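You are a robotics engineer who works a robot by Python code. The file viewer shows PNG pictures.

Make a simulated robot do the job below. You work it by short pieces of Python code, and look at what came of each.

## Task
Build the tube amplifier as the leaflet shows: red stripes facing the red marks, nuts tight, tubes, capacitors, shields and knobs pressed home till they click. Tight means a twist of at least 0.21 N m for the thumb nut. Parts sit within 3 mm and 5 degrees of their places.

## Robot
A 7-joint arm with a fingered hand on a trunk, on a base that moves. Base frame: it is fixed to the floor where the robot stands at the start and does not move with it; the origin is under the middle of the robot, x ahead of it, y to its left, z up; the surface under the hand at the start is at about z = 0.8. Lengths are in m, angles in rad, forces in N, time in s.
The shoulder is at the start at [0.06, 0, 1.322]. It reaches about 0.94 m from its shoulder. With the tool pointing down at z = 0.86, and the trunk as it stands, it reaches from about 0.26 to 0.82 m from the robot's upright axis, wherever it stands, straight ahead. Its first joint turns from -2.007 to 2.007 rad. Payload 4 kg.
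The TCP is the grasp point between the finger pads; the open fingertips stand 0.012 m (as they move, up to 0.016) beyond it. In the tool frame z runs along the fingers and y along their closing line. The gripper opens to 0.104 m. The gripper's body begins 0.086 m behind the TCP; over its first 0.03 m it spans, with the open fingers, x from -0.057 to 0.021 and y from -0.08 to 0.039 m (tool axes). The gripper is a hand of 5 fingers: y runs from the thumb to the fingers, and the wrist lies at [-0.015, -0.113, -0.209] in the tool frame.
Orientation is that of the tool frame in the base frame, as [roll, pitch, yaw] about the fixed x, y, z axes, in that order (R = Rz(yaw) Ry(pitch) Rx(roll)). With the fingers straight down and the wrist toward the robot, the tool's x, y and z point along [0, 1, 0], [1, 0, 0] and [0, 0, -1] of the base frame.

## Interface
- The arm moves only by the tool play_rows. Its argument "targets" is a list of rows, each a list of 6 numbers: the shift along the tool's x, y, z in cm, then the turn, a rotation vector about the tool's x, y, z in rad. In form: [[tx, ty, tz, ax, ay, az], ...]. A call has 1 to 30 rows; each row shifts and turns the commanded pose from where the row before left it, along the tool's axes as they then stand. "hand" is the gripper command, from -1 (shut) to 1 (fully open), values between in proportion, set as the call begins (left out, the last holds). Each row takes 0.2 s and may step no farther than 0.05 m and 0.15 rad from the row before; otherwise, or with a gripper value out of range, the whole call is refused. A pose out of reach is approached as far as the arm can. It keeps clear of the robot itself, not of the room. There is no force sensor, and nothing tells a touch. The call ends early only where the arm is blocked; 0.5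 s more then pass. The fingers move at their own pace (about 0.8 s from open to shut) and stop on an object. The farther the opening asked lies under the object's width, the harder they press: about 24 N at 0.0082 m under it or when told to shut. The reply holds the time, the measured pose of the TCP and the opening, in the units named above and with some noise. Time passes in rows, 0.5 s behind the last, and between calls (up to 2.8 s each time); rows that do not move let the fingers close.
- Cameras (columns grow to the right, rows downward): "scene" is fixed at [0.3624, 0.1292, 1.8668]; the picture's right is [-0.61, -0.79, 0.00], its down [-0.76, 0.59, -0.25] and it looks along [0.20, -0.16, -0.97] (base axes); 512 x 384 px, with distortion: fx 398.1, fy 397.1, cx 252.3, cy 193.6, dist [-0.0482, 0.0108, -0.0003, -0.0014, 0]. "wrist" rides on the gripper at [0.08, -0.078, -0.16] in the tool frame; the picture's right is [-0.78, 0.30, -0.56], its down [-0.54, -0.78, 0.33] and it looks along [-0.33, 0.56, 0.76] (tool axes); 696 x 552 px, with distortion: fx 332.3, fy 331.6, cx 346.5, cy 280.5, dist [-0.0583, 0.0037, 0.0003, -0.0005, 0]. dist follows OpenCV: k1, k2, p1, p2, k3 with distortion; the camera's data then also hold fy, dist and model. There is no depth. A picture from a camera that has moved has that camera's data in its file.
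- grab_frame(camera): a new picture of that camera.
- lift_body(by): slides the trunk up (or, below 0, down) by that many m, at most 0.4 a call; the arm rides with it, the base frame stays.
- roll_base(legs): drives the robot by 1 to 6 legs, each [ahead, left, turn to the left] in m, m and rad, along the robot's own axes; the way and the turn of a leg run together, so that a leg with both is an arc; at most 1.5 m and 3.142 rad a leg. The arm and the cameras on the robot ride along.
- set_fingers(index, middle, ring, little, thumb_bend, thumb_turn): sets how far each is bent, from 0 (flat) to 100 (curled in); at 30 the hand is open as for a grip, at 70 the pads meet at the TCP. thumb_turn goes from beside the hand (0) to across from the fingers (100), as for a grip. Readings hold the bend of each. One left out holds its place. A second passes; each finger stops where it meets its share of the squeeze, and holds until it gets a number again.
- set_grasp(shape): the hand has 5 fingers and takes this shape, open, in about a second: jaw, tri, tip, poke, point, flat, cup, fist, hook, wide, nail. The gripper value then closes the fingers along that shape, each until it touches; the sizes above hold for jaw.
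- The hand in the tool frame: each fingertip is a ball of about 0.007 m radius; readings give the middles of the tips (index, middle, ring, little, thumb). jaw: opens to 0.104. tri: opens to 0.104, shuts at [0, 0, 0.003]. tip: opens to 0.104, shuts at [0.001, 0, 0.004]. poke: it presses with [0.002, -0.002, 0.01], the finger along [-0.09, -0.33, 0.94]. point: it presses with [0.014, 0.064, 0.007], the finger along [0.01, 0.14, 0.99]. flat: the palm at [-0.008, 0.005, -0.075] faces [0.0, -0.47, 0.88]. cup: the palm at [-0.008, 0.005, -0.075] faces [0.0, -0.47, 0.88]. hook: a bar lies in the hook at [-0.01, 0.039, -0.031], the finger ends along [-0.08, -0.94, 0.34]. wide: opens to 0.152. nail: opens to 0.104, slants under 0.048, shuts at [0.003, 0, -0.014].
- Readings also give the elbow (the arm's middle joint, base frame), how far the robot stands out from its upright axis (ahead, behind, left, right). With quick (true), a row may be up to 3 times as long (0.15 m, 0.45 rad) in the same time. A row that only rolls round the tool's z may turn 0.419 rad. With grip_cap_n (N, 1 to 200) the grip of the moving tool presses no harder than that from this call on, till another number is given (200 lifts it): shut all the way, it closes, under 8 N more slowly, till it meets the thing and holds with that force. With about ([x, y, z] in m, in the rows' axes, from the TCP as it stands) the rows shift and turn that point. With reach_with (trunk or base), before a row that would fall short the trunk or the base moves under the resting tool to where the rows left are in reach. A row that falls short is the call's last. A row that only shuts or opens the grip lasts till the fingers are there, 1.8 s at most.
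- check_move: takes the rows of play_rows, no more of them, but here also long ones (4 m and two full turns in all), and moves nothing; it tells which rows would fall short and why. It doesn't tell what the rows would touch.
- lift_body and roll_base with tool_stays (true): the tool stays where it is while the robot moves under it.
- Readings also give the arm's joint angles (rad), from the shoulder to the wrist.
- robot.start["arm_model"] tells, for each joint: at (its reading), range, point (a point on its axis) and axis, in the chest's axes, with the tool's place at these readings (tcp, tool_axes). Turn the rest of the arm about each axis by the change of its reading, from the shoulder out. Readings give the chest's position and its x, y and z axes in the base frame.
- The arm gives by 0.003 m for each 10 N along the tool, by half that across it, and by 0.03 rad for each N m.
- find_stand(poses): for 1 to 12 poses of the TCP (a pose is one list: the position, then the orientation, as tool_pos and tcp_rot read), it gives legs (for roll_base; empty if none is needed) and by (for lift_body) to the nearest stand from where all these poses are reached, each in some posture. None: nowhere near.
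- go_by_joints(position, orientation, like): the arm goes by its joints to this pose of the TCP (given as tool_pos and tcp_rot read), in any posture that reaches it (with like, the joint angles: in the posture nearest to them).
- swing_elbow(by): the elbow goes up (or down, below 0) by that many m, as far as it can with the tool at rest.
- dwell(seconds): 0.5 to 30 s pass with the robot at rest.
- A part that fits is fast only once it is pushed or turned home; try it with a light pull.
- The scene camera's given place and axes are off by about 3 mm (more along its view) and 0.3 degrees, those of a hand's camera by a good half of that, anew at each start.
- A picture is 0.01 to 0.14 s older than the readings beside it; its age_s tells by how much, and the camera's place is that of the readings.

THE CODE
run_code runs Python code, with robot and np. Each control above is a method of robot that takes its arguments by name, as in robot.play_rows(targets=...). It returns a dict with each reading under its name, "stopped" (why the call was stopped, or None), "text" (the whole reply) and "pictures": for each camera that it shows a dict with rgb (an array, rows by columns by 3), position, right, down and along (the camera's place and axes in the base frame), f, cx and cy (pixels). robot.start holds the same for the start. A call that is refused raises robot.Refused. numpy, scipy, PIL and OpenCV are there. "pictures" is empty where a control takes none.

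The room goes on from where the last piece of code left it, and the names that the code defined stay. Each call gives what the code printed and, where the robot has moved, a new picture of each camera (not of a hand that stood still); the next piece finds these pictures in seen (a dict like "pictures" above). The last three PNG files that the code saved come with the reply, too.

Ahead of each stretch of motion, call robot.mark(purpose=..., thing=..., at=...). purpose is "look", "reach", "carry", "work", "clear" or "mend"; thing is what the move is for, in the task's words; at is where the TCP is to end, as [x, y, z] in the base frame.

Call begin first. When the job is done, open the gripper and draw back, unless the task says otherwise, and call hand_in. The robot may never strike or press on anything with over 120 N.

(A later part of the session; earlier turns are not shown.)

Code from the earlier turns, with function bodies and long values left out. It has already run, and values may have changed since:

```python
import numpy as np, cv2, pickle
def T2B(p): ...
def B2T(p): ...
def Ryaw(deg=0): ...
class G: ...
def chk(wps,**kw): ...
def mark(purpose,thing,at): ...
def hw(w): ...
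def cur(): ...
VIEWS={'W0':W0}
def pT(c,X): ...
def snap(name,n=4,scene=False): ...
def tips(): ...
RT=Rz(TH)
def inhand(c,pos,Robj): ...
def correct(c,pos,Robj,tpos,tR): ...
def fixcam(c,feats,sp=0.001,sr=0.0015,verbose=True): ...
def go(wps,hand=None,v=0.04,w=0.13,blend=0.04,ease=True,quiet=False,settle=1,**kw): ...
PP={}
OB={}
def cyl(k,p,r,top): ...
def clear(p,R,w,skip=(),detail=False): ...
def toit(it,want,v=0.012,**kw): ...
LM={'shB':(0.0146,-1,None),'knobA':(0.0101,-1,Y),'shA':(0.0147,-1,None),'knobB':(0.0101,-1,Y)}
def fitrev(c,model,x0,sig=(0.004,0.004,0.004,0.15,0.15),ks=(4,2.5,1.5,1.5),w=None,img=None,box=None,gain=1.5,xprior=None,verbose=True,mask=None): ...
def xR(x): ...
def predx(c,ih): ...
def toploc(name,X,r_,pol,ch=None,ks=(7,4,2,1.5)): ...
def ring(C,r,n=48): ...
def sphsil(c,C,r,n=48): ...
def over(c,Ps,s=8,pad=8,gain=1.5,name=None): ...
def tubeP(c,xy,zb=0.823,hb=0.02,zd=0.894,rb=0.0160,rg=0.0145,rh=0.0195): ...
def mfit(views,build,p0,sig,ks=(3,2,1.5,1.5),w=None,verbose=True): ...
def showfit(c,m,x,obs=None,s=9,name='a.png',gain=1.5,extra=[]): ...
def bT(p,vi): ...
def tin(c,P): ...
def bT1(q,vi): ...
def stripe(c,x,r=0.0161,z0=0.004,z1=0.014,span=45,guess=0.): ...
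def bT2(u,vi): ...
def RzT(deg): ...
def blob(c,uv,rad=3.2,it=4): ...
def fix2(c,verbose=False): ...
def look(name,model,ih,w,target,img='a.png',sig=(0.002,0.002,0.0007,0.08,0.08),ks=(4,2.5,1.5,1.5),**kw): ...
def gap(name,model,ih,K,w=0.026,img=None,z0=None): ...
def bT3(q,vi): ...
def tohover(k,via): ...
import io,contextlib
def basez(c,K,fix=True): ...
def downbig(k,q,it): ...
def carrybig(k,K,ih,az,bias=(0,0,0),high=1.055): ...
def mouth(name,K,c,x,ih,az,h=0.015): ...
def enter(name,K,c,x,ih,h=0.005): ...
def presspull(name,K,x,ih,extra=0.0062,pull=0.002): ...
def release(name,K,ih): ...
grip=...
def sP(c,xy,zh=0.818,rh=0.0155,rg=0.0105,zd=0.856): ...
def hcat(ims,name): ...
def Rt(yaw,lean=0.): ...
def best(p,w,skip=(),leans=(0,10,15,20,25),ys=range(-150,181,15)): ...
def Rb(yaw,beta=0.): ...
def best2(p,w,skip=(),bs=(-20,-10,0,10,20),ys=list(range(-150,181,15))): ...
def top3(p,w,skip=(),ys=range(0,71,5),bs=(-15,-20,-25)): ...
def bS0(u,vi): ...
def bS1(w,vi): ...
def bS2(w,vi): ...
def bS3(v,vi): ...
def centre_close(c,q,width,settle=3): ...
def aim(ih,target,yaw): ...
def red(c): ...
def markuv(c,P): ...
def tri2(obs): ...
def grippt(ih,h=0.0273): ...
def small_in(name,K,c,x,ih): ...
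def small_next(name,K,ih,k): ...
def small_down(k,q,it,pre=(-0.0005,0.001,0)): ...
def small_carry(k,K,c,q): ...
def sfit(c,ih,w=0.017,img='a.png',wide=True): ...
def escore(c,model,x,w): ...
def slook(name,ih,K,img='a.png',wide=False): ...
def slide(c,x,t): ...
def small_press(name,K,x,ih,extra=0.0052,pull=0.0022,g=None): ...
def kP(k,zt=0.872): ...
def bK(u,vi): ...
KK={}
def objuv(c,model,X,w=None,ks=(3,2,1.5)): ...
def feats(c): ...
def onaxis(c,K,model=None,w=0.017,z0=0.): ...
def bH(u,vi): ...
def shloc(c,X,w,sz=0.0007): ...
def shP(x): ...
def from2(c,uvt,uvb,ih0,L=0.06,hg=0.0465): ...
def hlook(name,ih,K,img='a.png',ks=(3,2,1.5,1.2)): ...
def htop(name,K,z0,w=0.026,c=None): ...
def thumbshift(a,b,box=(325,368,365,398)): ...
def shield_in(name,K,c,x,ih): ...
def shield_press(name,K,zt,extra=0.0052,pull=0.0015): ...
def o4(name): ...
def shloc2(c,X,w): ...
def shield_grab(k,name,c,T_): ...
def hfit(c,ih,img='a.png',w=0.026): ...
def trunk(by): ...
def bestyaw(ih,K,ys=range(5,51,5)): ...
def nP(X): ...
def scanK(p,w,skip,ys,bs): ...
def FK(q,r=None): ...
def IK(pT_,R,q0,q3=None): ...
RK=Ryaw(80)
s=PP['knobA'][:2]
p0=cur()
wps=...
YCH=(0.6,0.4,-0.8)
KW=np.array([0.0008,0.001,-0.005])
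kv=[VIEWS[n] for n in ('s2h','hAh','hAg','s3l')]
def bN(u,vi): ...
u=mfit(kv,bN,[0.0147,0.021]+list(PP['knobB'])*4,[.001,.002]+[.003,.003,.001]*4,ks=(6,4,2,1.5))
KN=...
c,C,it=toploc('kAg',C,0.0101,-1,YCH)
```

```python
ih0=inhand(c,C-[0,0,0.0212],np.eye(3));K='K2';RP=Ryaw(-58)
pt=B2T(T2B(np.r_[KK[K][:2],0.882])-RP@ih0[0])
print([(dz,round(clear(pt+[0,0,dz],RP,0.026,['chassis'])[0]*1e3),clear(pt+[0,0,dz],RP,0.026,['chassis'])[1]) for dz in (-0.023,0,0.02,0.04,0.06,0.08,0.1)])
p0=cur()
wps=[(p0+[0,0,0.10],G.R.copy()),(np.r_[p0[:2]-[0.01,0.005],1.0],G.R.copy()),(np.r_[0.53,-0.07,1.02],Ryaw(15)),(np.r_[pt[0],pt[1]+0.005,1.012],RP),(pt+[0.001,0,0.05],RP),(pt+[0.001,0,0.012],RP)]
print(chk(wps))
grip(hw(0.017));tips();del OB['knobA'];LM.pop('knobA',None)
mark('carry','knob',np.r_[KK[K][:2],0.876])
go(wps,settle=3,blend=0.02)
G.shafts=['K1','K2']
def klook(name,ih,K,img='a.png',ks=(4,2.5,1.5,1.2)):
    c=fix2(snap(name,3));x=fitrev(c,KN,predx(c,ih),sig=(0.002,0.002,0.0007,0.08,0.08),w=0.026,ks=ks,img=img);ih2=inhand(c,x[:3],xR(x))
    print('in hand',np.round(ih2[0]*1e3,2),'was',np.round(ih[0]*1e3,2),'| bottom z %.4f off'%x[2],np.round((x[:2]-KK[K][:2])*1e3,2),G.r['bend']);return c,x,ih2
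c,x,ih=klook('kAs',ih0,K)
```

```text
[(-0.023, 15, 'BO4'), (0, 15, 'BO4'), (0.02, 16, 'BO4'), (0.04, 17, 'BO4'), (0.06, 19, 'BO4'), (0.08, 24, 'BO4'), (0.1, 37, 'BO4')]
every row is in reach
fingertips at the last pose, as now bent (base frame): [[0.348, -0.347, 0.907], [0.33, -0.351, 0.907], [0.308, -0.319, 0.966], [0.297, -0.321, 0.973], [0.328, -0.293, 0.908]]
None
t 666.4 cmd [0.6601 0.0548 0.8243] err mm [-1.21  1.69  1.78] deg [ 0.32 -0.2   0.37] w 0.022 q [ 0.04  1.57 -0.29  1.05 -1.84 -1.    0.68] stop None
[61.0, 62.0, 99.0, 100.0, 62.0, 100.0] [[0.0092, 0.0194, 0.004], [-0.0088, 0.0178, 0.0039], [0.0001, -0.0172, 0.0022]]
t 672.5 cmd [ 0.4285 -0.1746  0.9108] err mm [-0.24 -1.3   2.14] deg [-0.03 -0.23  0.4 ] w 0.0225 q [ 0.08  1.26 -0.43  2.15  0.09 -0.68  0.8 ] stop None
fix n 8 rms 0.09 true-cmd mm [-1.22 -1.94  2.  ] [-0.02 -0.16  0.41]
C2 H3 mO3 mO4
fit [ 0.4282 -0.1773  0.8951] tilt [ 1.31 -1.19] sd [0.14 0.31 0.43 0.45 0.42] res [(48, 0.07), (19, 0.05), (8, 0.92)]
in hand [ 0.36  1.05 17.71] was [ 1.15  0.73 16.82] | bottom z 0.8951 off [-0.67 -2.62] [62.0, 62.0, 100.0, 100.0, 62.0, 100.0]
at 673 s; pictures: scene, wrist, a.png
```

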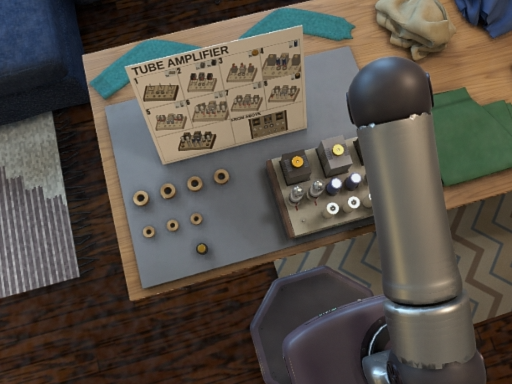

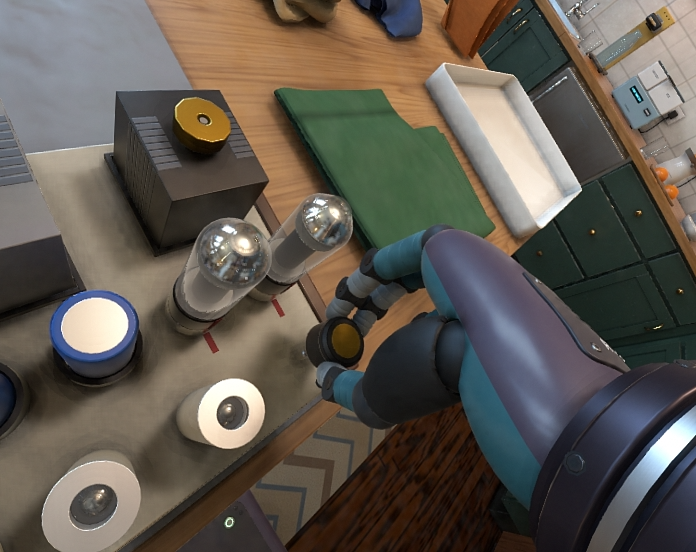

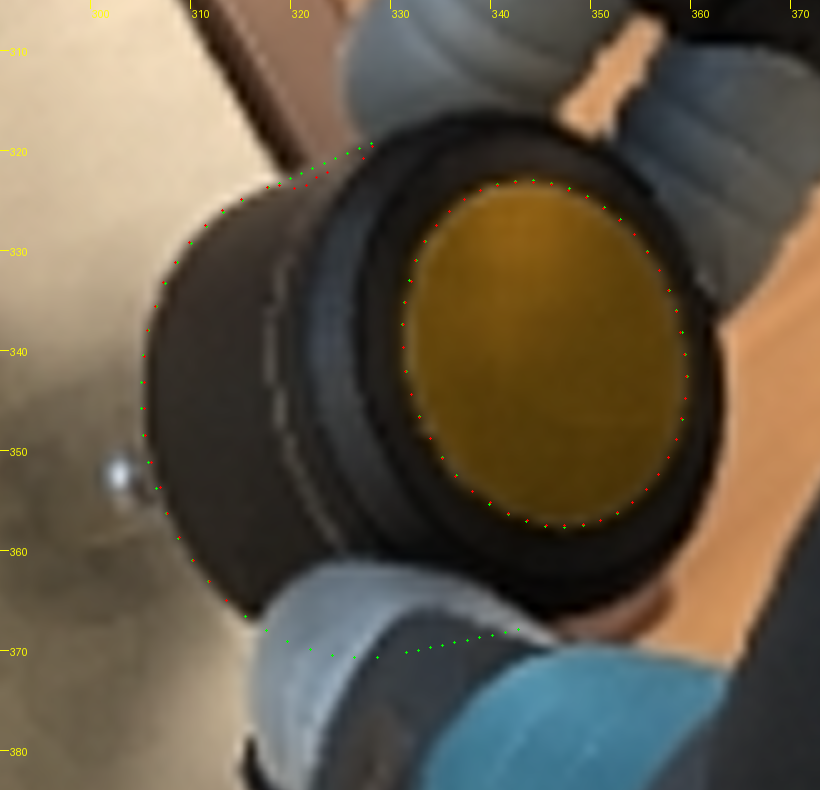

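```python
KN=KN[:2]
def klook(name,ih,K,img='a.png',ks=(3,2,1.5,1.2),c=None):
    if c is None: c=fix2(snap(name,3))
    x=fitrev(c,KN,predx(c,ih),sig=(0.002,0.002,0.0003,0.08,0.08),w=0.026,ks=ks,img=img);ih2=inhand(c,x[:3],xR(x))
    print('in hand',np.round(ih2[0]*1e3,2),'was',np.round(ih[0]*1e3,2),'| bottom z %.4f off'%x[2],np.round((x[:2]-KK[K][:2])*1e3,2),G.r['bend']);return c,x,ih2
c,x,ih=klook('',(ih0[0]-[0,0,0.0004],ih0[1]),K,c=c)
p_,R_=correct(c,x[:3],xR(x),np.r_[KK[K][:2],0.8755],np.eye(3))
go([(p_+[0,0,0.008],R_),(p_,R_)],v=0.007,settle=1,blend=0.003)
c,x,ih=klook('kAn',ih,K)
```

```text
fit [ 0.4284 -0.1767  0.8961] tilt [ 1.12 -1.23] sd [0.15 0.24 0.27 0.48 0.45] res [(48, 0.17), (19, 0.13)]
in hand [ 0.8   0.69 16.75] was [ 1.15  0.73 16.42] | bottom z 0.8961 off [-0.49 -2.08] [62.0, 62.0, 100.0, 100.0, 62.0, 100.0]
t 673.8 cmd [ 0.4293 -0.1723  0.8902] err mm [ 0.19 -0.57  2.43] deg [ 0.15 -0.06  0.38] w 0.0223 q [ 0.04  1.32 -0.42  2.11  0.16 -0.67  0.78] stop None
fix n 6 rms 0.05 true-cmd mm [-1.93 -0.42  2.56] [ 0.26 -0.02  0.23]
H3 mO3 mO4
fit [ 0.4275 -0.1736  0.8757] tilt [0.33 1.98] sd [0.17 0.26 0.28 0.53 0.49] res [(48, 0.17), (18, 0.15)]
in hand [ 0.07  0.79 17.1 ] was [ 0.8   0.69 16.75] | bottom z 0.8757 off [-1.37  1.08] [61.0, 62.0, 100.0, 100.0, 62.0, 100.0]
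at 674 s; pictures: scene, wrist, a.png
```

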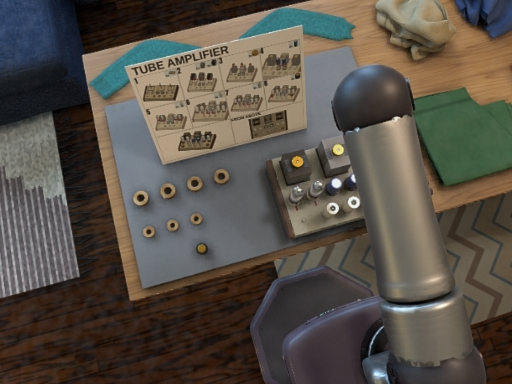

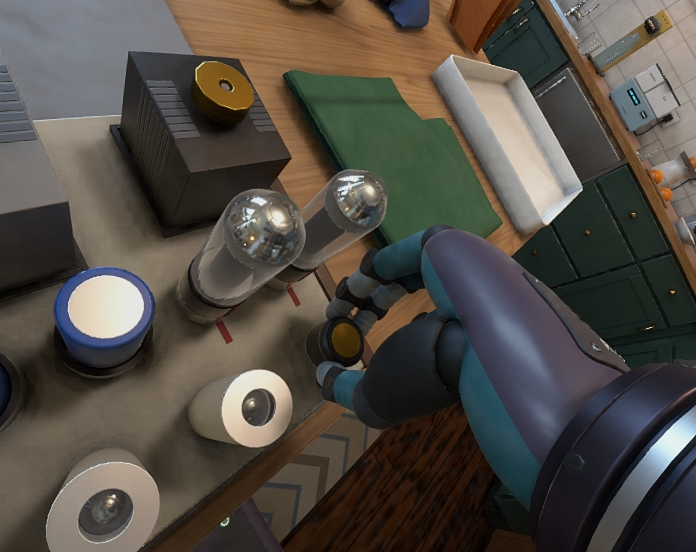

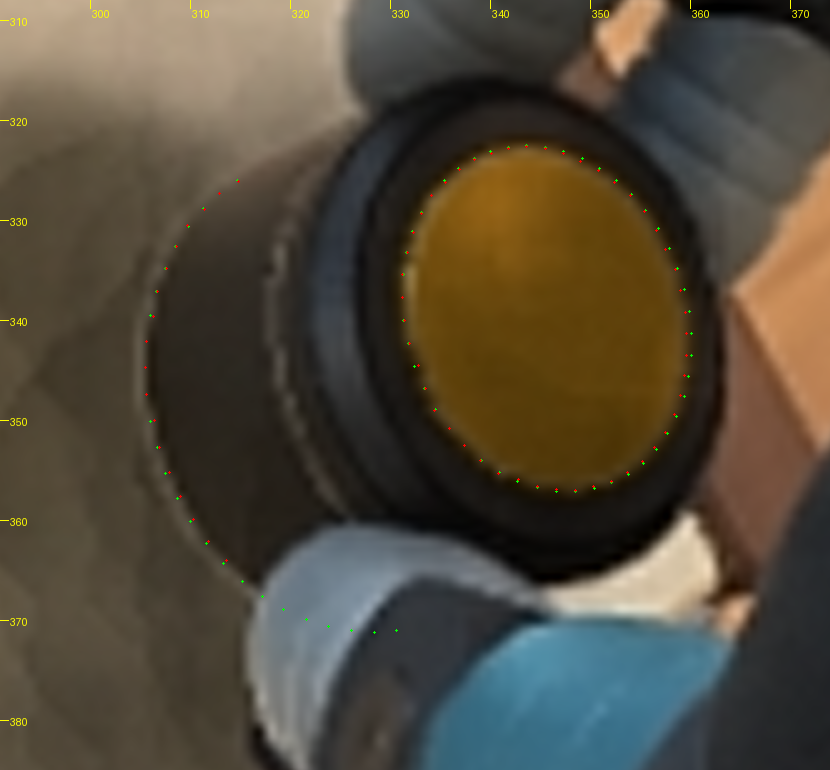

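```python
def fix2(c,verbose=False):
    with contextlib.redirect_stdout(io.StringIO()):
        fe,nm=feats(c);c1=fixcam(c,fe) if fe else c
        for rep in range(2):
            fe,nm=feats(c1)
            if not fe: break
            c2=fixcam(c,fe);e=np.array([pT(c2,P)[0]-uv for P,uv in fe]);bad=np.linalg.norm(e,axis=1)>0.7
            if bad.any() and (~bad).sum()>=2: fe=[f for f,b in zip(fe,bad) if not b];nm=[n for n,b in zip(nm,bad) if not b]
            c1=fixcam(c,fe)
    if not fe: print('no landmarks');return c
    c2=fixcam(c,fe);print(' '.join(dict.fromkeys(nm)));return c2
c=fix2(VIEWS['kAn'])
KN=[('all',0.0212,0.00995,{'pol':-1,'ch':YCH,'g':3}),('near',0.,0.01495,{'pol':1,'g':2})]
def klook(name,ih,K,img='a.png',ks=(3,2,1.5,1.2),c=None,st=0.015):
    if c is None: c=fix2(snap(name,3))
    x=fitrev(c,KN,predx(c,ih),sig=(0.002,0.002,0.0003,st,st),w=0.026,ks=ks,img=img);ih2=inhand(c,x[:3],xR(x))
    print('in hand',np.round(ih2[0]*1e3,2),'was',np.round(ih[0]*1e3,2),'axis',np.round(np.degrees(ih2[1][:2,2]),1),'| bottom z %.4f off'%x[2],np.round((x[:2]-KK[K][:2])*1e3,2),G.r['bend']);return c,x,ih2
ihp=(np.array([0.0008,0.0007,0.0166]),ih0[1])
klook('',ihp,K,c=fix2(VIEWS['kAs']),st=0.08)
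c,x,ih=klook('',ihp,K,c=c,st=0.08)
```

```text
fix n 8 rms 0.12 true-cmd mm [-1.84 -0.65  2.17] [ 0.13 -0.    0.42]
C2 H3 mO3 mO4
fix n 8 rms 0.09 true-cmd mm [-1.22 -1.94  2.  ] [-0.02 -0.15  0.41]
C2 H3 mO3 mO4
fit [ 0.4284 -0.1768  0.8961] tilt [ 0.75 -1.27] sd [0.15 0.23 0.26 0.46 0.45] res [(48, 0.05), (19, 0.04)]
in hand [ 0.78  0.76 16.74] was [ 0.8  0.7 16.6] axis [-1.4  0.1] | bottom z 0.8961 off [-0.47 -2.15] [61.0, 62.0, 100.0, 100.0, 62.0, 100.0]
fit [ 0.4277 -0.1738  0.8755] tilt [-0.28  1.91] sd [0.16 0.24 0.27 0.5  0.48] res [(48, 0.07), (18, 0.16)]
in hand [ 0.18  0.79 16.84] was [ 0.8  0.7 16.6] axis [0.2 1. ] | bottom z 0.8755 off [-1.17  0.87] [61.0, 62.0, 100.0, 100.0, 62.0, 100.0]
at 674 s; pictures: a.png
```

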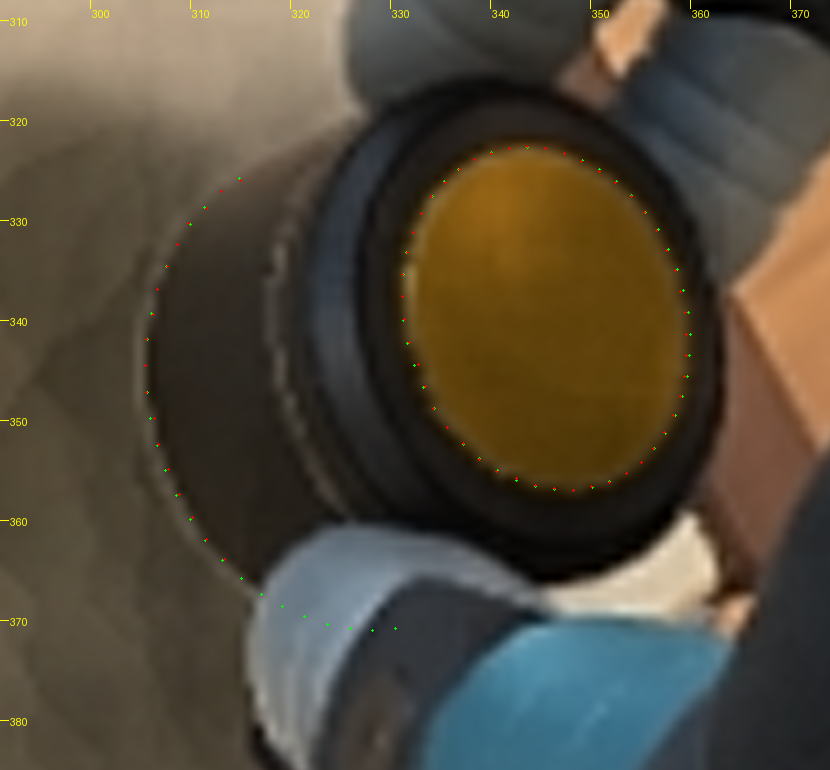

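```python
def knob_in(name,K,c,x,ih,n=2):
    for i in range(n):
        e=x[:2]-KK[K][:2]
        if np.linalg.norm(e)<0.0007: break
        p_,R_=correct(c,x[:3],xR(np.r_[x[:3],0.5*x[3:]]),np.r_[KK[K][:2],min(x[2],0.8745)],np.eye(3))
        go([(p_,R_)],v=0.004,settle=1,ease=False,quiet=True)
        c,x,ih=klook(name+'c%d'%i,ih,K)
    e=x[:2]-KK[K][:2]
    if np.linalg.norm(e)>=0.0008: print('not centred');return c,x,ih
    mark('work','knob',np.r_[cur()[:2],0.874])
    go([(cur()-np.r_[0.6*e,x[2]-0.8685],None)],v=0.003,settle=0,ease=False,quiet=True)
    return klook(name+'e',ih,K)
c,x,ih=knob_in('kA',K,c,x,ih)
```

```text
fix n 8 rms 0.07 true-cmd mm [-2.22 -0.52  2.01] [0.07 0.12 0.39]
C2 H3 mO3 mO4
fit [ 0.4284 -0.1747  0.8742] tilt [-0.11  1.2 ] sd [0.15 0.23 0.27 0.42 0.43] res [(48, 0.06), (18, 0.16)]
in hand [ 0.06  0.85 17.04] was [ 0.18  0.79 16.84] axis [0.3 1.1] | bottom z 0.8742 off [-0.46  0.01] [61.0, 62.0, 100.0, 100.0, 62.0, 100.0]
fix n 8 rms 0.04 true-cmd mm [-2.15 -0.67  1.45] [0.03 0.12 0.31]
C2 H3 mO3 mO4
fit [ 0.4284 -0.1753  0.8678] tilt [-1.15  2.05] sd [0.17 0.22 0.27 0.42 0.48] res [(48, 0.02), (18, 0.22)]
in hand [-0.46  1.12 17.23] was [ 0.06  0.85 17.04] axis [1.5 0.7] | bottom z 0.8678 off [-0.41 -0.68] [61.0, 62.0, 100.0, 100.0, 62.0, 100.0]
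at 675 s; pictures: scene, wrist, a.png
```

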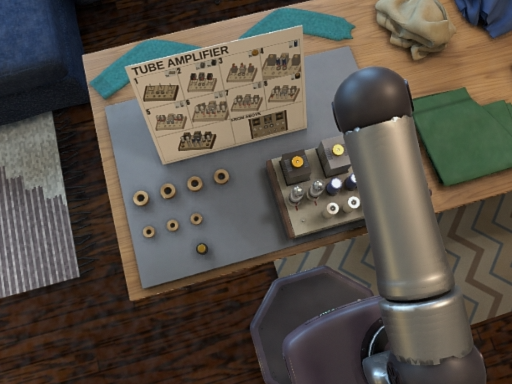

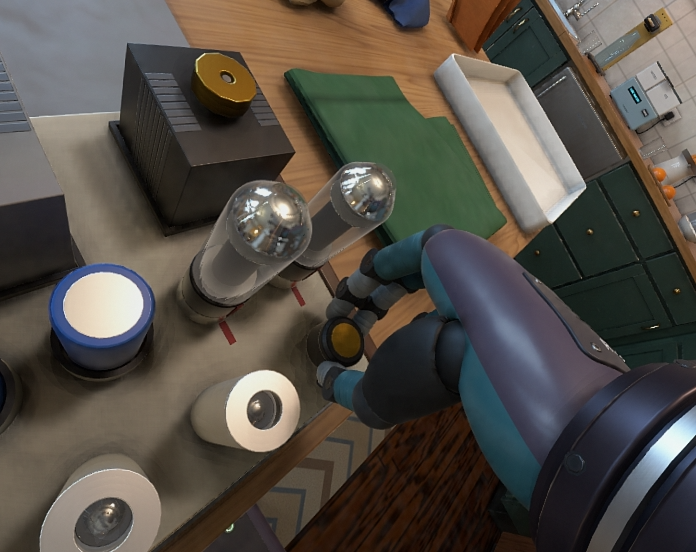

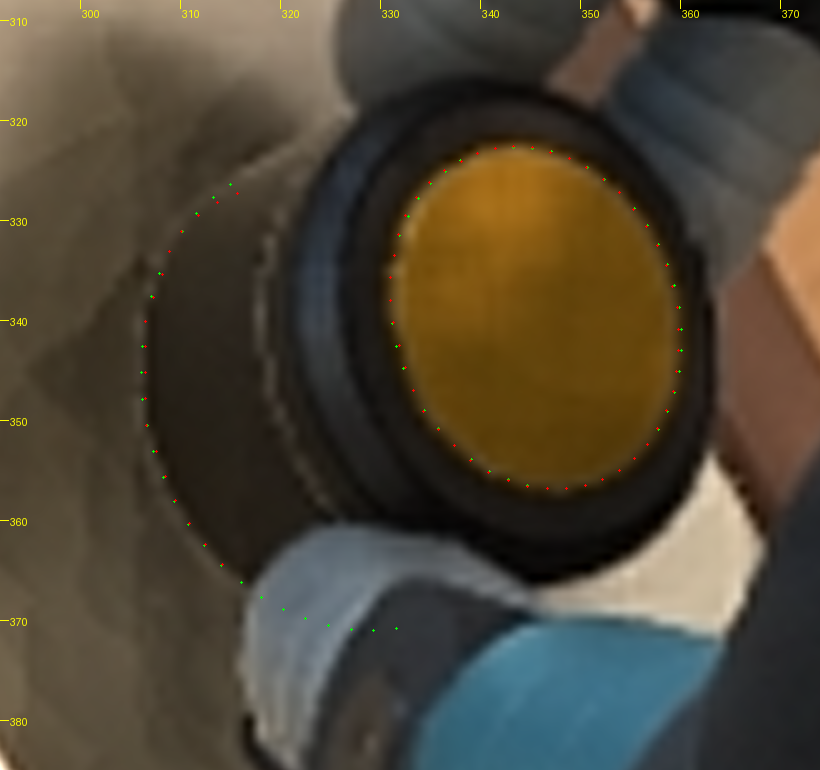

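```python
def ktop(name,K,z0,w=0.026,c=None):
    with contextlib.redirect_stdout(io.StringIO()):
        if c is None: c=fix2(snap(name,3))
        d=KK[K]-B2T(c['position']);e1=np.cross(d,[0,0,1.]);e1/=np.linalg.norm(e1)
        v=mfit([c],lambda u,vi:(KN[:1],np.r_[KK[K][:2]+u[1]*e1[:2],u[0]-0.0212,0,0]),[z0,0],[0.004,0.001],ks=(5,3,1.5,1.5),w=[w],verbose=False)
    tp=B2T(c['tool'][0]);print('top z %.4f side %.2f n %d | cmd z %.4f tool z %.4f give %.2f top-tool %.2f'%(v[0],v[1]*1e3,sum(o[2].sum() for o in mfit.obs[0]),cur()[2],tp[2],(tp[2]-cur()[2])*1e3,(v[0]-tp[2])*1e3),'lat',np.round((tp-cur())[:2]*1e3,1));return c,v[0],tp[2]
c,zt,tz=ktop('',K,0.889,c=c)
for i,dz in enumerate((0.006,0.004)):
    go([(cur()+[0.0002,0.0002,-dz],None)],v=0.004,settle=0,ease=False,quiet=True)
    c,zt,tz=ktop('kAp%d'%i,K,max(zt-dz,0.8815))
```

```text
top z 0.8891 side -0.40 n 48 | cmd z 0.8835 tool z 0.8850 give 1.45 top-tool 4.14 lat [-2.1 -0.7]
top z 0.8836 side -0.51 n 48 | cmd z 0.8775 tool z 0.8793 give 1.79 top-tool 4.32 lat [-2.  -0.8]
top z 0.8810 side -0.27 n 48 | cmd z 0.8735 tool z 0.8765 give 3.00 top-tool 4.51 lat [-2.4 -0.9]
at 677 s; pictures: scene, wrist
```

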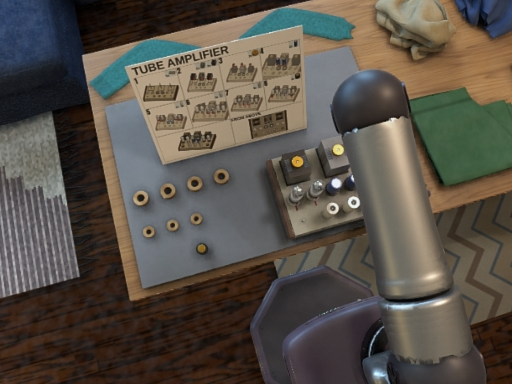

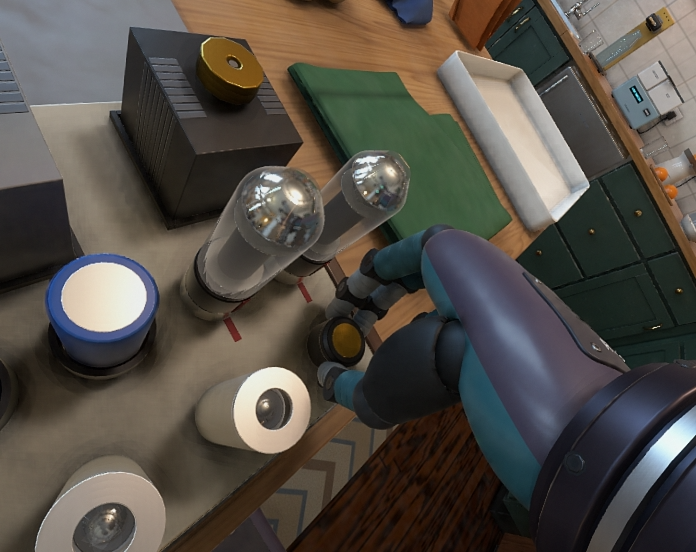

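```python
go([(cur()+[0,0,-0.0035],None)],v=0.004,settle=0,ease=False,quiet=True)
c,z1,tz=ktop('kAp2',K,0.881)
go([(np.r_[cur()[:2],tz+0.0012],None)],v=0.004,settle=0,ease=False,quiet=True)
c,z2,tz=ktop('kAu',K,0.881)
```

```text
top z 0.8807 side -0.17 n 48 | cmd z 0.8700 tool z 0.8748 give 4.81 top-tool 5.83 lat [-2.4 -1.4]
top z 0.8807 side -0.11 n 48 | cmd z 0.8760 tool z 0.8762 give 0.13 top-tool 4.53 lat [-2.4 -1.1]
at 678 s; pictures: scene, wrist
```

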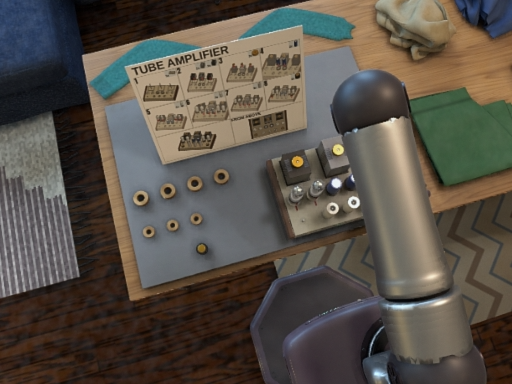

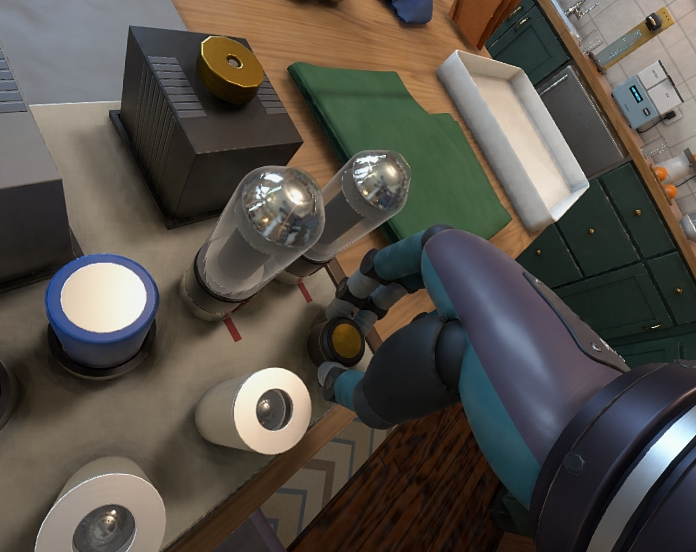

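```python
go([(cur()+[0,0,0.0005],None)],v=0.004,settle=0,ease=False,quiet=True)
c,z2,tz=ktop('kAu2',K,0.881)
if z2<0.8811:
    p0=cur();mark('clear','knob',np.r_[p0[:2],0.99]);grip(hw(0.036))
    c,z3,tz=ktop('kAr',K,0.881,w=0.037)
```

```text
top z 0.8806 side -0.15 n 48 | cmd z 0.8765 tool z 0.8764 give -0.09 top-tool 4.20 lat [-2.4 -1. ]
t 679.7 cmd [ 0.4309 -0.1728  0.8765] err mm [-0.78  0.56  0.87] deg [0.18 0.08 0.36] w 0.0375 q [ 0.05  1.37 -0.41  2.08  0.18 -0.7   0.79] stop None
top z 0.8806 side -0.16 n 48 | cmd z 0.8765 tool z 0.8779 give 1.38 top-tool 2.68 lat [-1.9 -0.3]
at 680 s; pictures: scene, wrist
```

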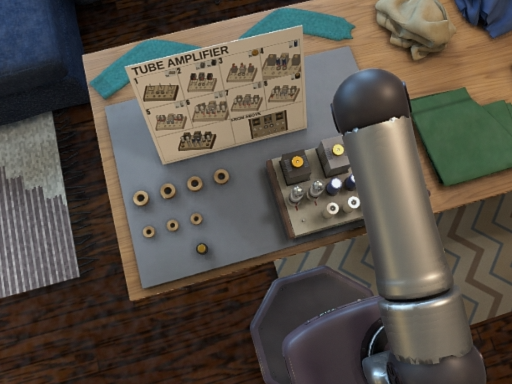

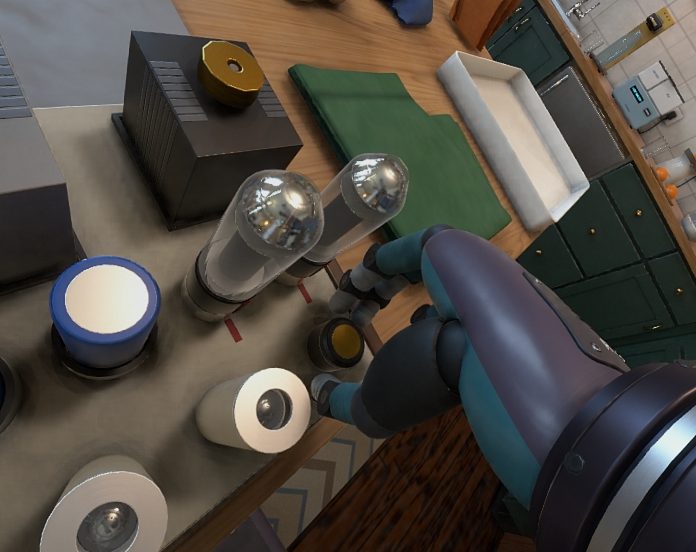

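```python
cyl('KN2',KK['K2'],0.015,0.8806);G.shafts=['K1']
sB=np.array([0.4428,0.3448]);q0=np.array(G.r['joint angles']);p0=cur()
for yp in (-50,-20,10):
    q=q0.copy();out=[]
    legs=[(np.r_[p0[:2],1.0],-58),(np.r_[sB,0.97],yp),(np.r_[sB,0.825],yp),(np.r_[sB,0.97],yp),(np.r_[KK['K1'][:2],1.0],-50),(np.r_[KK['K1'][:2],0.876],-50)];pp,yy=p0,-58
    for pn,yn in legs:
        m=9
        for t in np.linspace(0,1,11)[1:]:
            q,e=IK(pp+(pn-pp)*t,Ryaw(yy+(yn-yy)*t),q);m=min(m,abs(q[5]))
        pp,yy=pn,yn;out.append((np.round(q,1).tolist(),round(m,2)))
    print(yp);[print('  ',o) for o in out[1:3]+out[4:]]
```

```text
-50
   ([-1.8, 1.5, -1.0, 1.7, 0.7, 0.8, 1.5], np.float64(0.02))
   ([-1.7, 1.8, -0.9, 1.4, 0.8, 0.7, 1.7], np.float64(0.73))
   ([-1.2, 1.0, -0.7, 2.4, 0.7, -0.1, 1.0], np.float64(0.02))
   ([-1.0, 1.4, -0.4, 2.1, 0.8, -0.3, 1.1], np.float64(0.12))
-20
   ([-1.8, 1.4, -0.9, 1.9, 0.9, 0.4, 0.9], np.float64(0.06))
   ([-1.7, 1.7, -0.8, 1.6, 1.1, 0.3, 1.0], np.float64(0.27))
   ([-1.2, 1.0, -0.7, 2.4, 1.0, -0.1, 0.7], np.float64(0.01))
   ([-0.9, 1.4, -0.4, 2.1, 0.9, -0.4, 0.9], np.float64(0.17))
10
   ([-1.3, 1.0, -0.4, 2.0, 0.7, -0.3, 0.2], np.float64(0.34))
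   ([-1.2, 1.4, -0.2, 1.8, 0.7, -0.5, 0.3], np.float64(0.36))
   ([-1.1, 1.0, -0.6, 2.4, 1.1, -0.2, 0.5], np.float64(0.19))
   ([-0.9, 1.3, -0.3, 2.1, 1.0, -0.4, 0.7], np.float64(0.23))
at 680 s; pictures: none, as the robot has not moved
```

```python
RK=Ryaw(5)
wps=[(np.r_[p0[0]-0.002,p0[1],1.005],G.R.copy()),(np.r_[0.43,0.05,1.015],Ryaw(-15)),(np.r_[0.44,0.30,0.96],RK),(np.r_[sB+[0.002,0],0.90],RK),(np.r_[sB+[0.002,0],0.853],RK)]
print(chk(wps))
go([(np.r_[p0[0]-0.001,p0[1],0.915],G.R.copy())],v=0.025,settle=0,quiet=True,ease=False)
mark('reach','knob',np.r_[sB,0.825])
go([(np.r_[p0[0]-0.002,p0[1],0.975],G.R.copy())],v=0.035,settle=0,quiet=True,ease=False)
go(wps,hand=hw(0.044),settle=2,blend=0.02)
c,C,it=toploc('kBh',np.r_[sB,0.8302],0.0101,-1,YCH,ks=(9,5,2,1.5))
over(c,nP(C),9,name='a.png',gain=2);
```

```text
every row is in reach
fingertips at the last pose, as now bent (base frame): [[0.564, 0.159, 0.851], [0.56, 0.142, 0.851], [0.524, 0.135, 0.912], [0.52, 0.125, 0.917], [0.512, 0.163, 0.852]]
None
t 685.6 cmd [0.4448 0.3448 0.853 ] err mm [-4.44  3.06  1.54] deg [ 0.13 -0.2   0.23] w 0.0439 q [-1.18  1.32 -0.23  1.86  0.73 -0.5   0.35] stop None
top [0.4431 0.3448 0.8302] 0.0099 72 in tool [-3.3207  2.3869 24.345 ]
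at 686 s; pictures: scene, wrist, a.png
```

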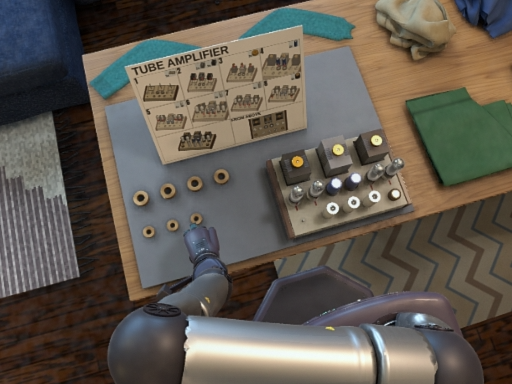

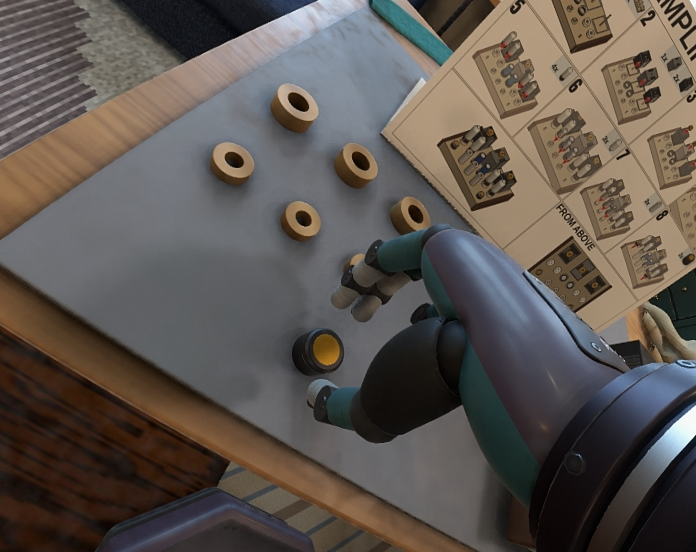

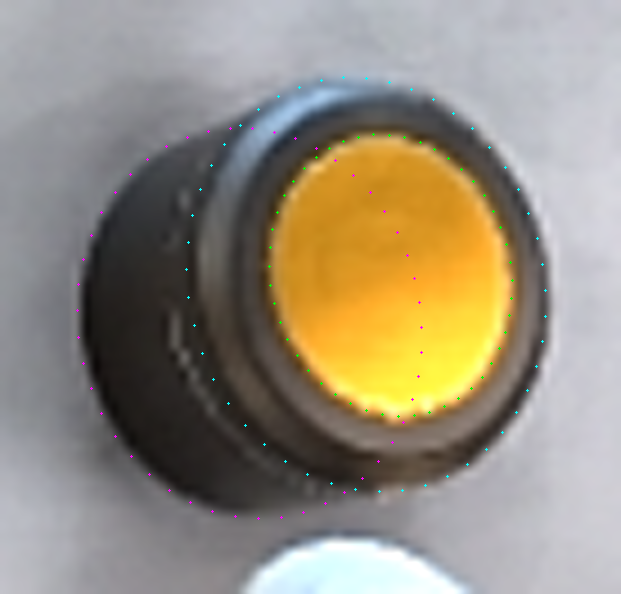

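```python
import inspect
print(cur())
print(C,it,KW,KK)
print(OB.keys())
```

```text
[0.4448 0.3448 0.853 ]
[0.4431 0.3448 0.8302] [-0.0033  0.0024  0.0243] [ 0.0008  0.001  -0.005 ] {'K1': array([0.4311, 0.0752, 0.8593]), 'K2': array([ 0.4288, -0.1747,  0.8593])}
dict_keys(['T1', 'nut1', 'T2', 'nut2', 'T3', 'nut3', 'chassis', 'knobB', 'C2', 'C1', 'BO1', 'BO2', 'BO3', 'BO4', 'HN1', 'HN3', 'HN2', 'KN2'])
at 686 s; pictures: none, as the robot has not moved
```

```python
mark('reach','knob',[C[0],C[1],0.825])
toit(it,KW,settle=2)
c,C,it=toploc('kBg',C,0.0101,-1,YCH)
print(C,it,cur())
```

```text
t 687.1 cmd [0.4465 0.3408 0.8237] err mm [-5.46  3.55  3.04] deg [ 0.24 -0.2   0.21] w 0.0439 q [-1.16  1.4  -0.22  1.8   0.71 -0.53  0.36] stop None
top [0.4436 0.3457 0.8302] 0.0101 72 in tool [ 1.0694  2.6304 -3.4957]
[0.4436 0.3457 0.8302] [ 0.0011  0.0026 -0.0035] [0.4465 0.3408 0.8237]
at 687 s; pictures: scene, wrist
```

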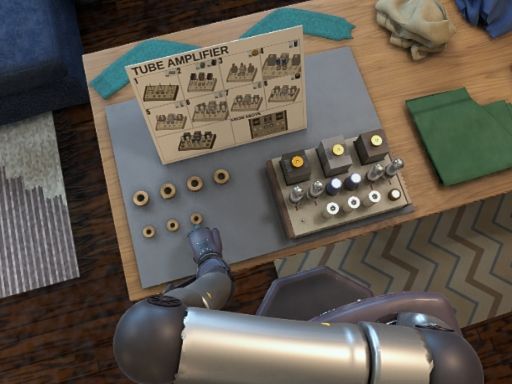

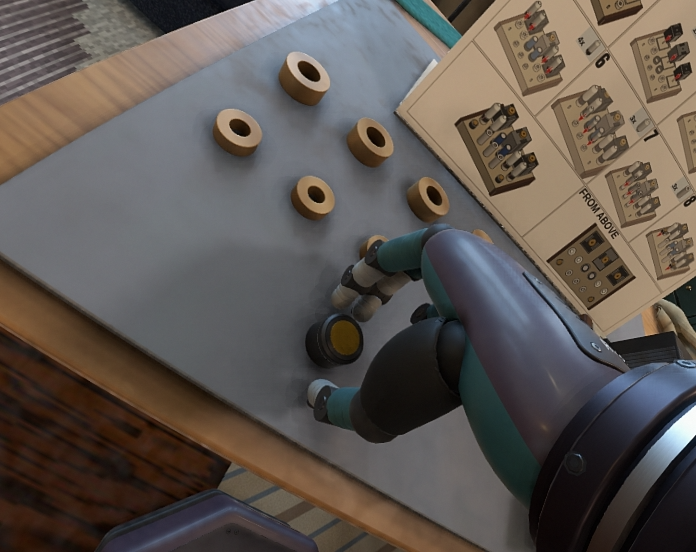

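```python
p=B2T(G.p+G.R@(it-np.array(KW)))
go([(p,None)],v=0.004,settle=1,ease=False)
c,C,it=toploc('kBg2',C,0.0101,-1,YCH)
ih0=inhand(c,C-[0,0,0.0212],np.eye(3))
print(ih0)
if np.linalg.norm((it-np.array(KW))[:2])<0.0012:
    grip(hw(0.017))
    del OB['knobB']; LM.pop('knobB',None)
    print(G.r['bend'])
```

```text
t 688.4 cmd [0.4481 0.3412 0.8222] err mm [-5.12  1.65  0.92] deg [ 0.16 -0.19  0.31] w 0.0439 q [-1.15  1.41 -0.22  1.79  0.71 -0.53  0.36] stop None
top [0.4415 0.3453 0.8302] 0.01 72 in tool [ 2.6157 -1.3046 -7.1265]
(array([ 0.0026, -0.0014,  0.0141]), array([[-0.0925,  0.9957,  0.0026],
       [ 0.9957,  0.0925,  0.0035],
       [ 0.0033,  0.0029, -1.    ]]))
at 688 s; pictures: scene, wrist
```

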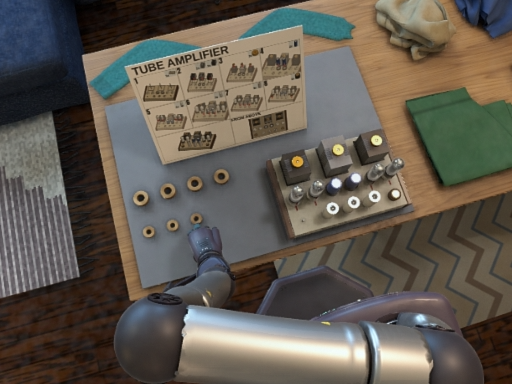

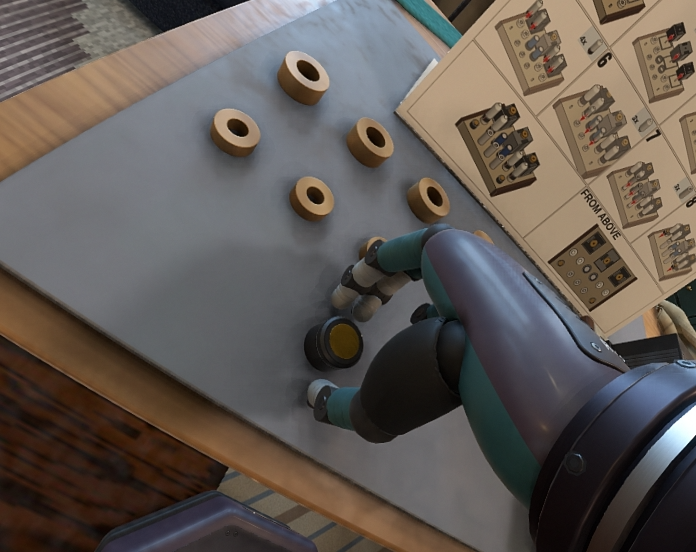

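```python
for i in range(2):
    c,C2_,it2=toploc('kBg3',C,0.0101,-1,YCH)
    print(B2T(c['tool'][0]),cur(),C2_,it2)
```

```text
top [0.4415 0.3453 0.8302] 0.01 72 in tool [ 2.6219 -1.2975 -7.1264]
[0.443  0.3429 0.8231] [0.4481 0.3412 0.8222] [0.4415 0.3453 0.8302] [ 0.0026 -0.0013 -0.0071]
top [0.4415 0.3453 0.8302] 0.01 72 in tool [ 2.6229 -1.3017 -7.1265]
[0.443  0.3429 0.8231] [0.4481 0.3412 0.8222] [0.4415 0.3453 0.8302] [ 0.0026 -0.0013 -0.0071]
at 688 s; pictures: none, as the robot has not moved
```

```python
print([k for k in VIEWS if k.lower().startswith('k')])
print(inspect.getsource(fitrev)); print(KN)
for nm in ['kBg','kBg2']+[k for k in VIEWS if k.startswith('kAg')]:
    c_=VIEWS[nm]
    pos=B2T(c_['tool'][0]+c_['tool'][1]@np.array([0.0015,0,-0.006]))-[0,0,0.0212]
    x_=fitrev(c_,KN,np.r_[pos,0,0],sig=(0.003,0.003,0.003,0.003,0.003),w=0.044,ks=(5,3,2,1.5),img='b_%s.png'%nm)
    print(nm,x_,inhand(c_,x_[:3],xR(x_))[0]*1e3)
```

```text
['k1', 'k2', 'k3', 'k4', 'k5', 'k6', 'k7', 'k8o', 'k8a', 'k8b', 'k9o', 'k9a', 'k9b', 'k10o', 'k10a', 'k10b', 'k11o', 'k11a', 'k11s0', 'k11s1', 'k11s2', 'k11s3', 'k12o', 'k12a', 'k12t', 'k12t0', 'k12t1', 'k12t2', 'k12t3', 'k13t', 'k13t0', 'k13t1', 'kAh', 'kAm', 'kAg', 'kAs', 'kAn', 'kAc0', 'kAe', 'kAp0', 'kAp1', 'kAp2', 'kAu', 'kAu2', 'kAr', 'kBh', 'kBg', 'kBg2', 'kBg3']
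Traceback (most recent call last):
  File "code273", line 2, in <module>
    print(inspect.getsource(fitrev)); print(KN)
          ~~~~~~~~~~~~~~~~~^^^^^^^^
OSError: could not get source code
at 688 s; pictures: none, as the robot has not moved
```

```python
for nm in ['kBg','kBg2','kAg']:
    c_=VIEWS[nm]
    pos=B2T(c_['tool'][0]+c_['tool'][1]@np.array([0.0015,0,-0.006]))-[0,0,0.0212]
    x_=fitrev(c_,KN,np.r_[pos,0,0],sig=(0.003,0.003,0.003,0.003,0.003),w=0.044,ks=(5,3,2,1.5),img='b_%s.png'%nm)
    print(nm,x_,inhand(c_,x_[:3],xR(x_))[0]*1e3)
```

```text
fit [0.4429 0.3462 0.8103] tilt [-0.05 -0.05] sd [0.24 0.2  0.47 0.16 0.16] res [(48, -0.06), (26, 0.08)]
kBg [ 0.4429  0.3462  0.8103 -0.0009 -0.0009] [ 1.5883  1.9515 16.4214]
fit [0.442  0.3449 0.8081] tilt [-0.05 -0.08] sd [0.23 0.2  0.46 0.16 0.16] res [(48, -0.09), (26, 0.09)]
kBg2 [ 0.442   0.3449  0.8081 -0.0009 -0.0013] [ 2.0365 -0.873  14.9955]
fit [0.6585 0.0578 0.8083] tilt [ 0.09 -0.08] sd [0.37 0.25 0.61 0.17 0.17] res [(48, -0.08), (17, 0.57)]
kAg [ 0.6585  0.0578  0.8083  0.0016 -0.0014] [ 0.646   1.2002 17.5661]
at 688 s; pictures: b_kBg.png, b_kBg2.png, b_kAg.png
```

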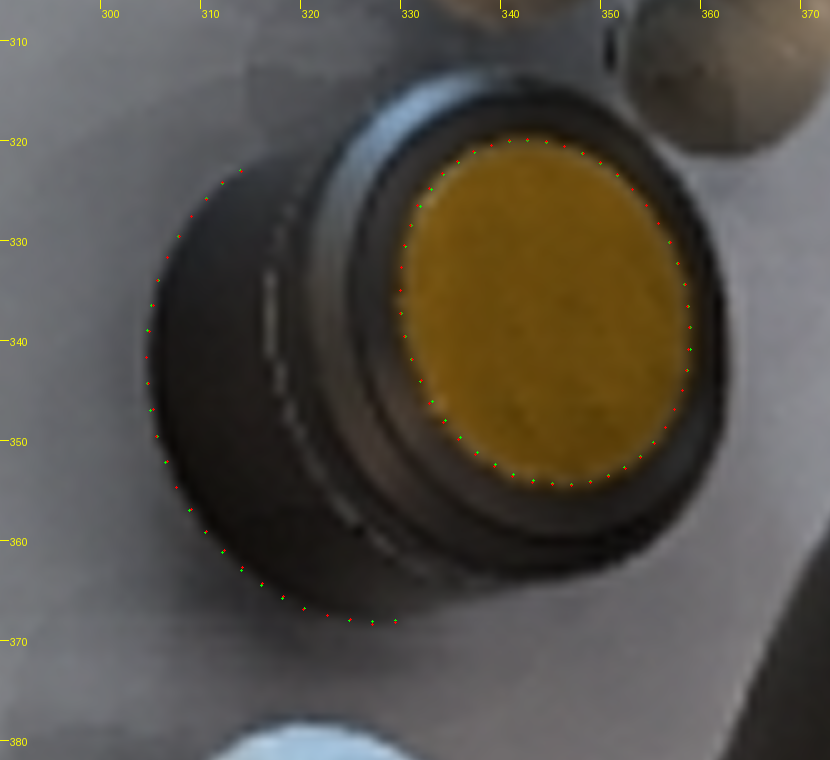

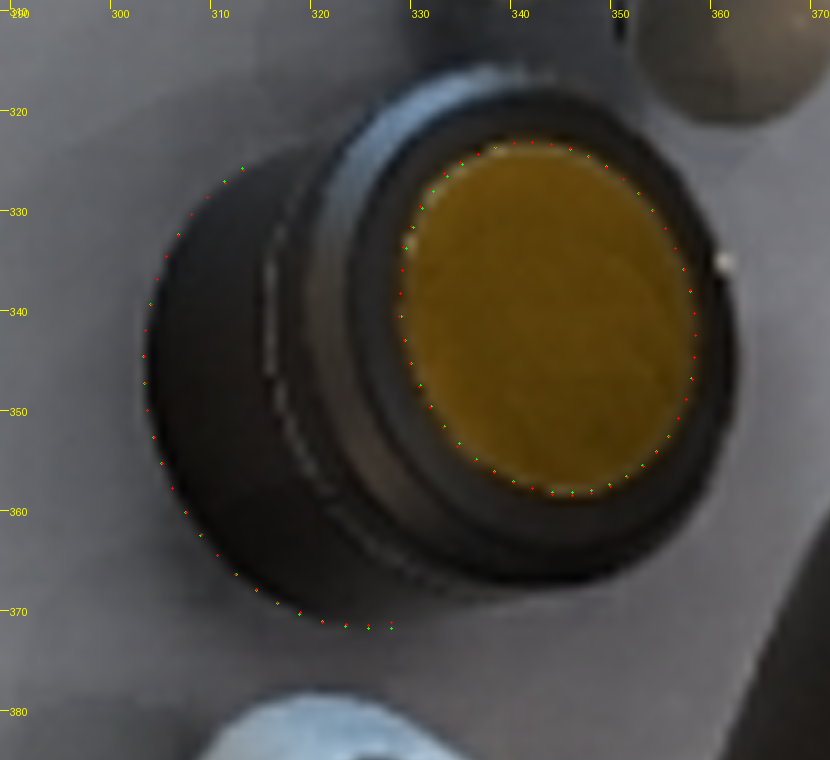

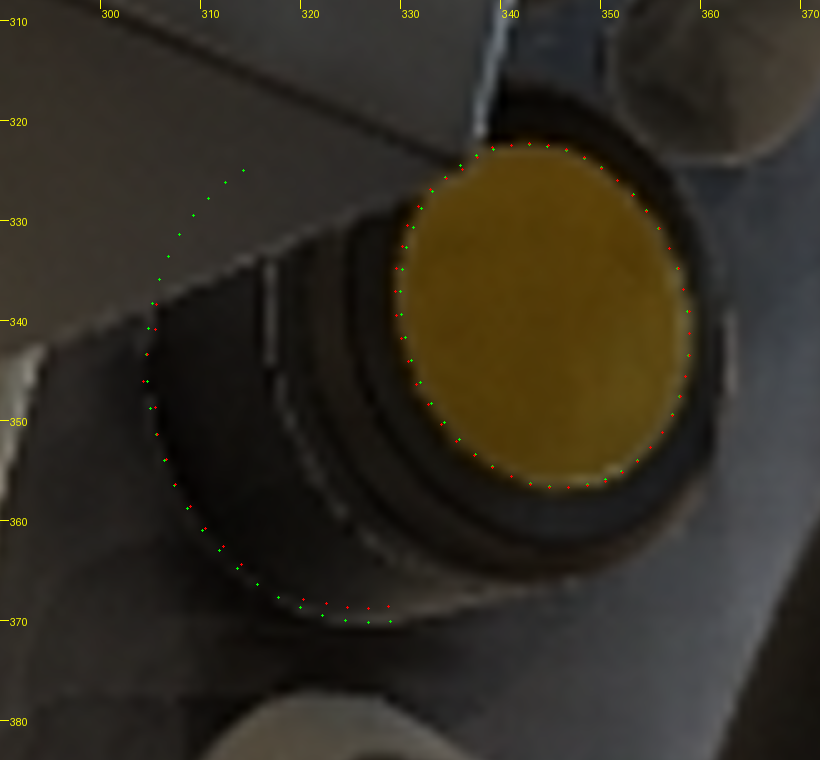

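```python
ih0=(np.array([0.0015,0.0003,0.0153]),ih0[1])
grip(hw(0.017))
del OB['knobB']; LM.pop('knobB',None)
K='K1'
c=snap('kBs',3)
x_=fitrev(c,KN,predx(c,ih0),sig=(0.002,0.002,0.001,0.01,0.01),w=0.026,ks=(4,3,2,1.5),img='a.png')
ih1=inhand(c,x_[:3],xR(x_)); print(ih1[0]*1e3,np.degrees(ih1[1][:2,2]),G.r['bend'])
R50=Ryaw(-50)
off=(RT.T@R50 if False else None)
p0=cur()
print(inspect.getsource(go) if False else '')
tgt=np.r_[KK[K][:2],0.9095]
wps=[(np.r_[p0[:2],0.90],G.R),(np.r_[0.44,0.22,1.0],Ryaw(-25)),(np.r_[tgt[:2],1.0],R50),(tgt,R50)]
print(chk(wps))
for z in (1.0,0.96,0.93,0.91,0.885,0.872):
    print(z,clear(np.r_[tgt[:2],z],R50,0.026), clear(np.r_[tgt[:2],z],R50,0.036))
print({k:v for k,v in OB.items()})
```

```text
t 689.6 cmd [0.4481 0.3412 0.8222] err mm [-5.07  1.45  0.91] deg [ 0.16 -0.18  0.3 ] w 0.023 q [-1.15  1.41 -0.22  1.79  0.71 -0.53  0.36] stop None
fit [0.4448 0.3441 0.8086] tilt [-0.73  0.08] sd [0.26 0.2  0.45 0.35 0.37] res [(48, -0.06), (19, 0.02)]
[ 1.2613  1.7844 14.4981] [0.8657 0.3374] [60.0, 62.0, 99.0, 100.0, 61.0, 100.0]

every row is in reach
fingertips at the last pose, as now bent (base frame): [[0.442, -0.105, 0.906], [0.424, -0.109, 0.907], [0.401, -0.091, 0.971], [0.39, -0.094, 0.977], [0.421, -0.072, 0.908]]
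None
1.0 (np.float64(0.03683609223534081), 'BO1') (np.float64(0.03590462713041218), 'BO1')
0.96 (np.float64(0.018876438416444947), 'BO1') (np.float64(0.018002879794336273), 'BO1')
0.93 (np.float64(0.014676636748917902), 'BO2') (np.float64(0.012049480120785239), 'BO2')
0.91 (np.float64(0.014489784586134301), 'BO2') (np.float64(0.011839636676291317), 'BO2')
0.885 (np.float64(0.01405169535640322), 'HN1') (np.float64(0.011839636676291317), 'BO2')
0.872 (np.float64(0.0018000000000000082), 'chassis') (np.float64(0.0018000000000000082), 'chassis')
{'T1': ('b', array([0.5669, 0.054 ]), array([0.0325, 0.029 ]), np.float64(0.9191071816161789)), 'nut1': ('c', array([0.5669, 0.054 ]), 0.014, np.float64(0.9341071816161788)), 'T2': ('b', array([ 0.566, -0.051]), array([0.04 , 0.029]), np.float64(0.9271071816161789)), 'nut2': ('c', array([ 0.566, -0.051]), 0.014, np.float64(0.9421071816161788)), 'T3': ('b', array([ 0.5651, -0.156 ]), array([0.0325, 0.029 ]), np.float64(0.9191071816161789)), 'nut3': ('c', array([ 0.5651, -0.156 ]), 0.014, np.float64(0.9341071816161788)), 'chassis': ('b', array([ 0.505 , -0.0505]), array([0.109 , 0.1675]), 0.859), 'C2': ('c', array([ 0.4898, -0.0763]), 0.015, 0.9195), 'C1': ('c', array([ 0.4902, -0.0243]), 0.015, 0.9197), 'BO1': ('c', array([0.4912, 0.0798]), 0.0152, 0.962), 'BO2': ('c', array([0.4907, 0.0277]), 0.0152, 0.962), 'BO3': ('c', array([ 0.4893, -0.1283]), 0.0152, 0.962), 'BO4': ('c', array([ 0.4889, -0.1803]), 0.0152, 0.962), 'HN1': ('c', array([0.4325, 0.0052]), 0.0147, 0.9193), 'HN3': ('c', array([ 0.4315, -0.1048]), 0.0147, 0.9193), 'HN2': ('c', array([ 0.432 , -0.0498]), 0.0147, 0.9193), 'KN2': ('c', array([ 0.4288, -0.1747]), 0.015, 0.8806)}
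at 690 s; pictures: scene, wrist, a.png
```

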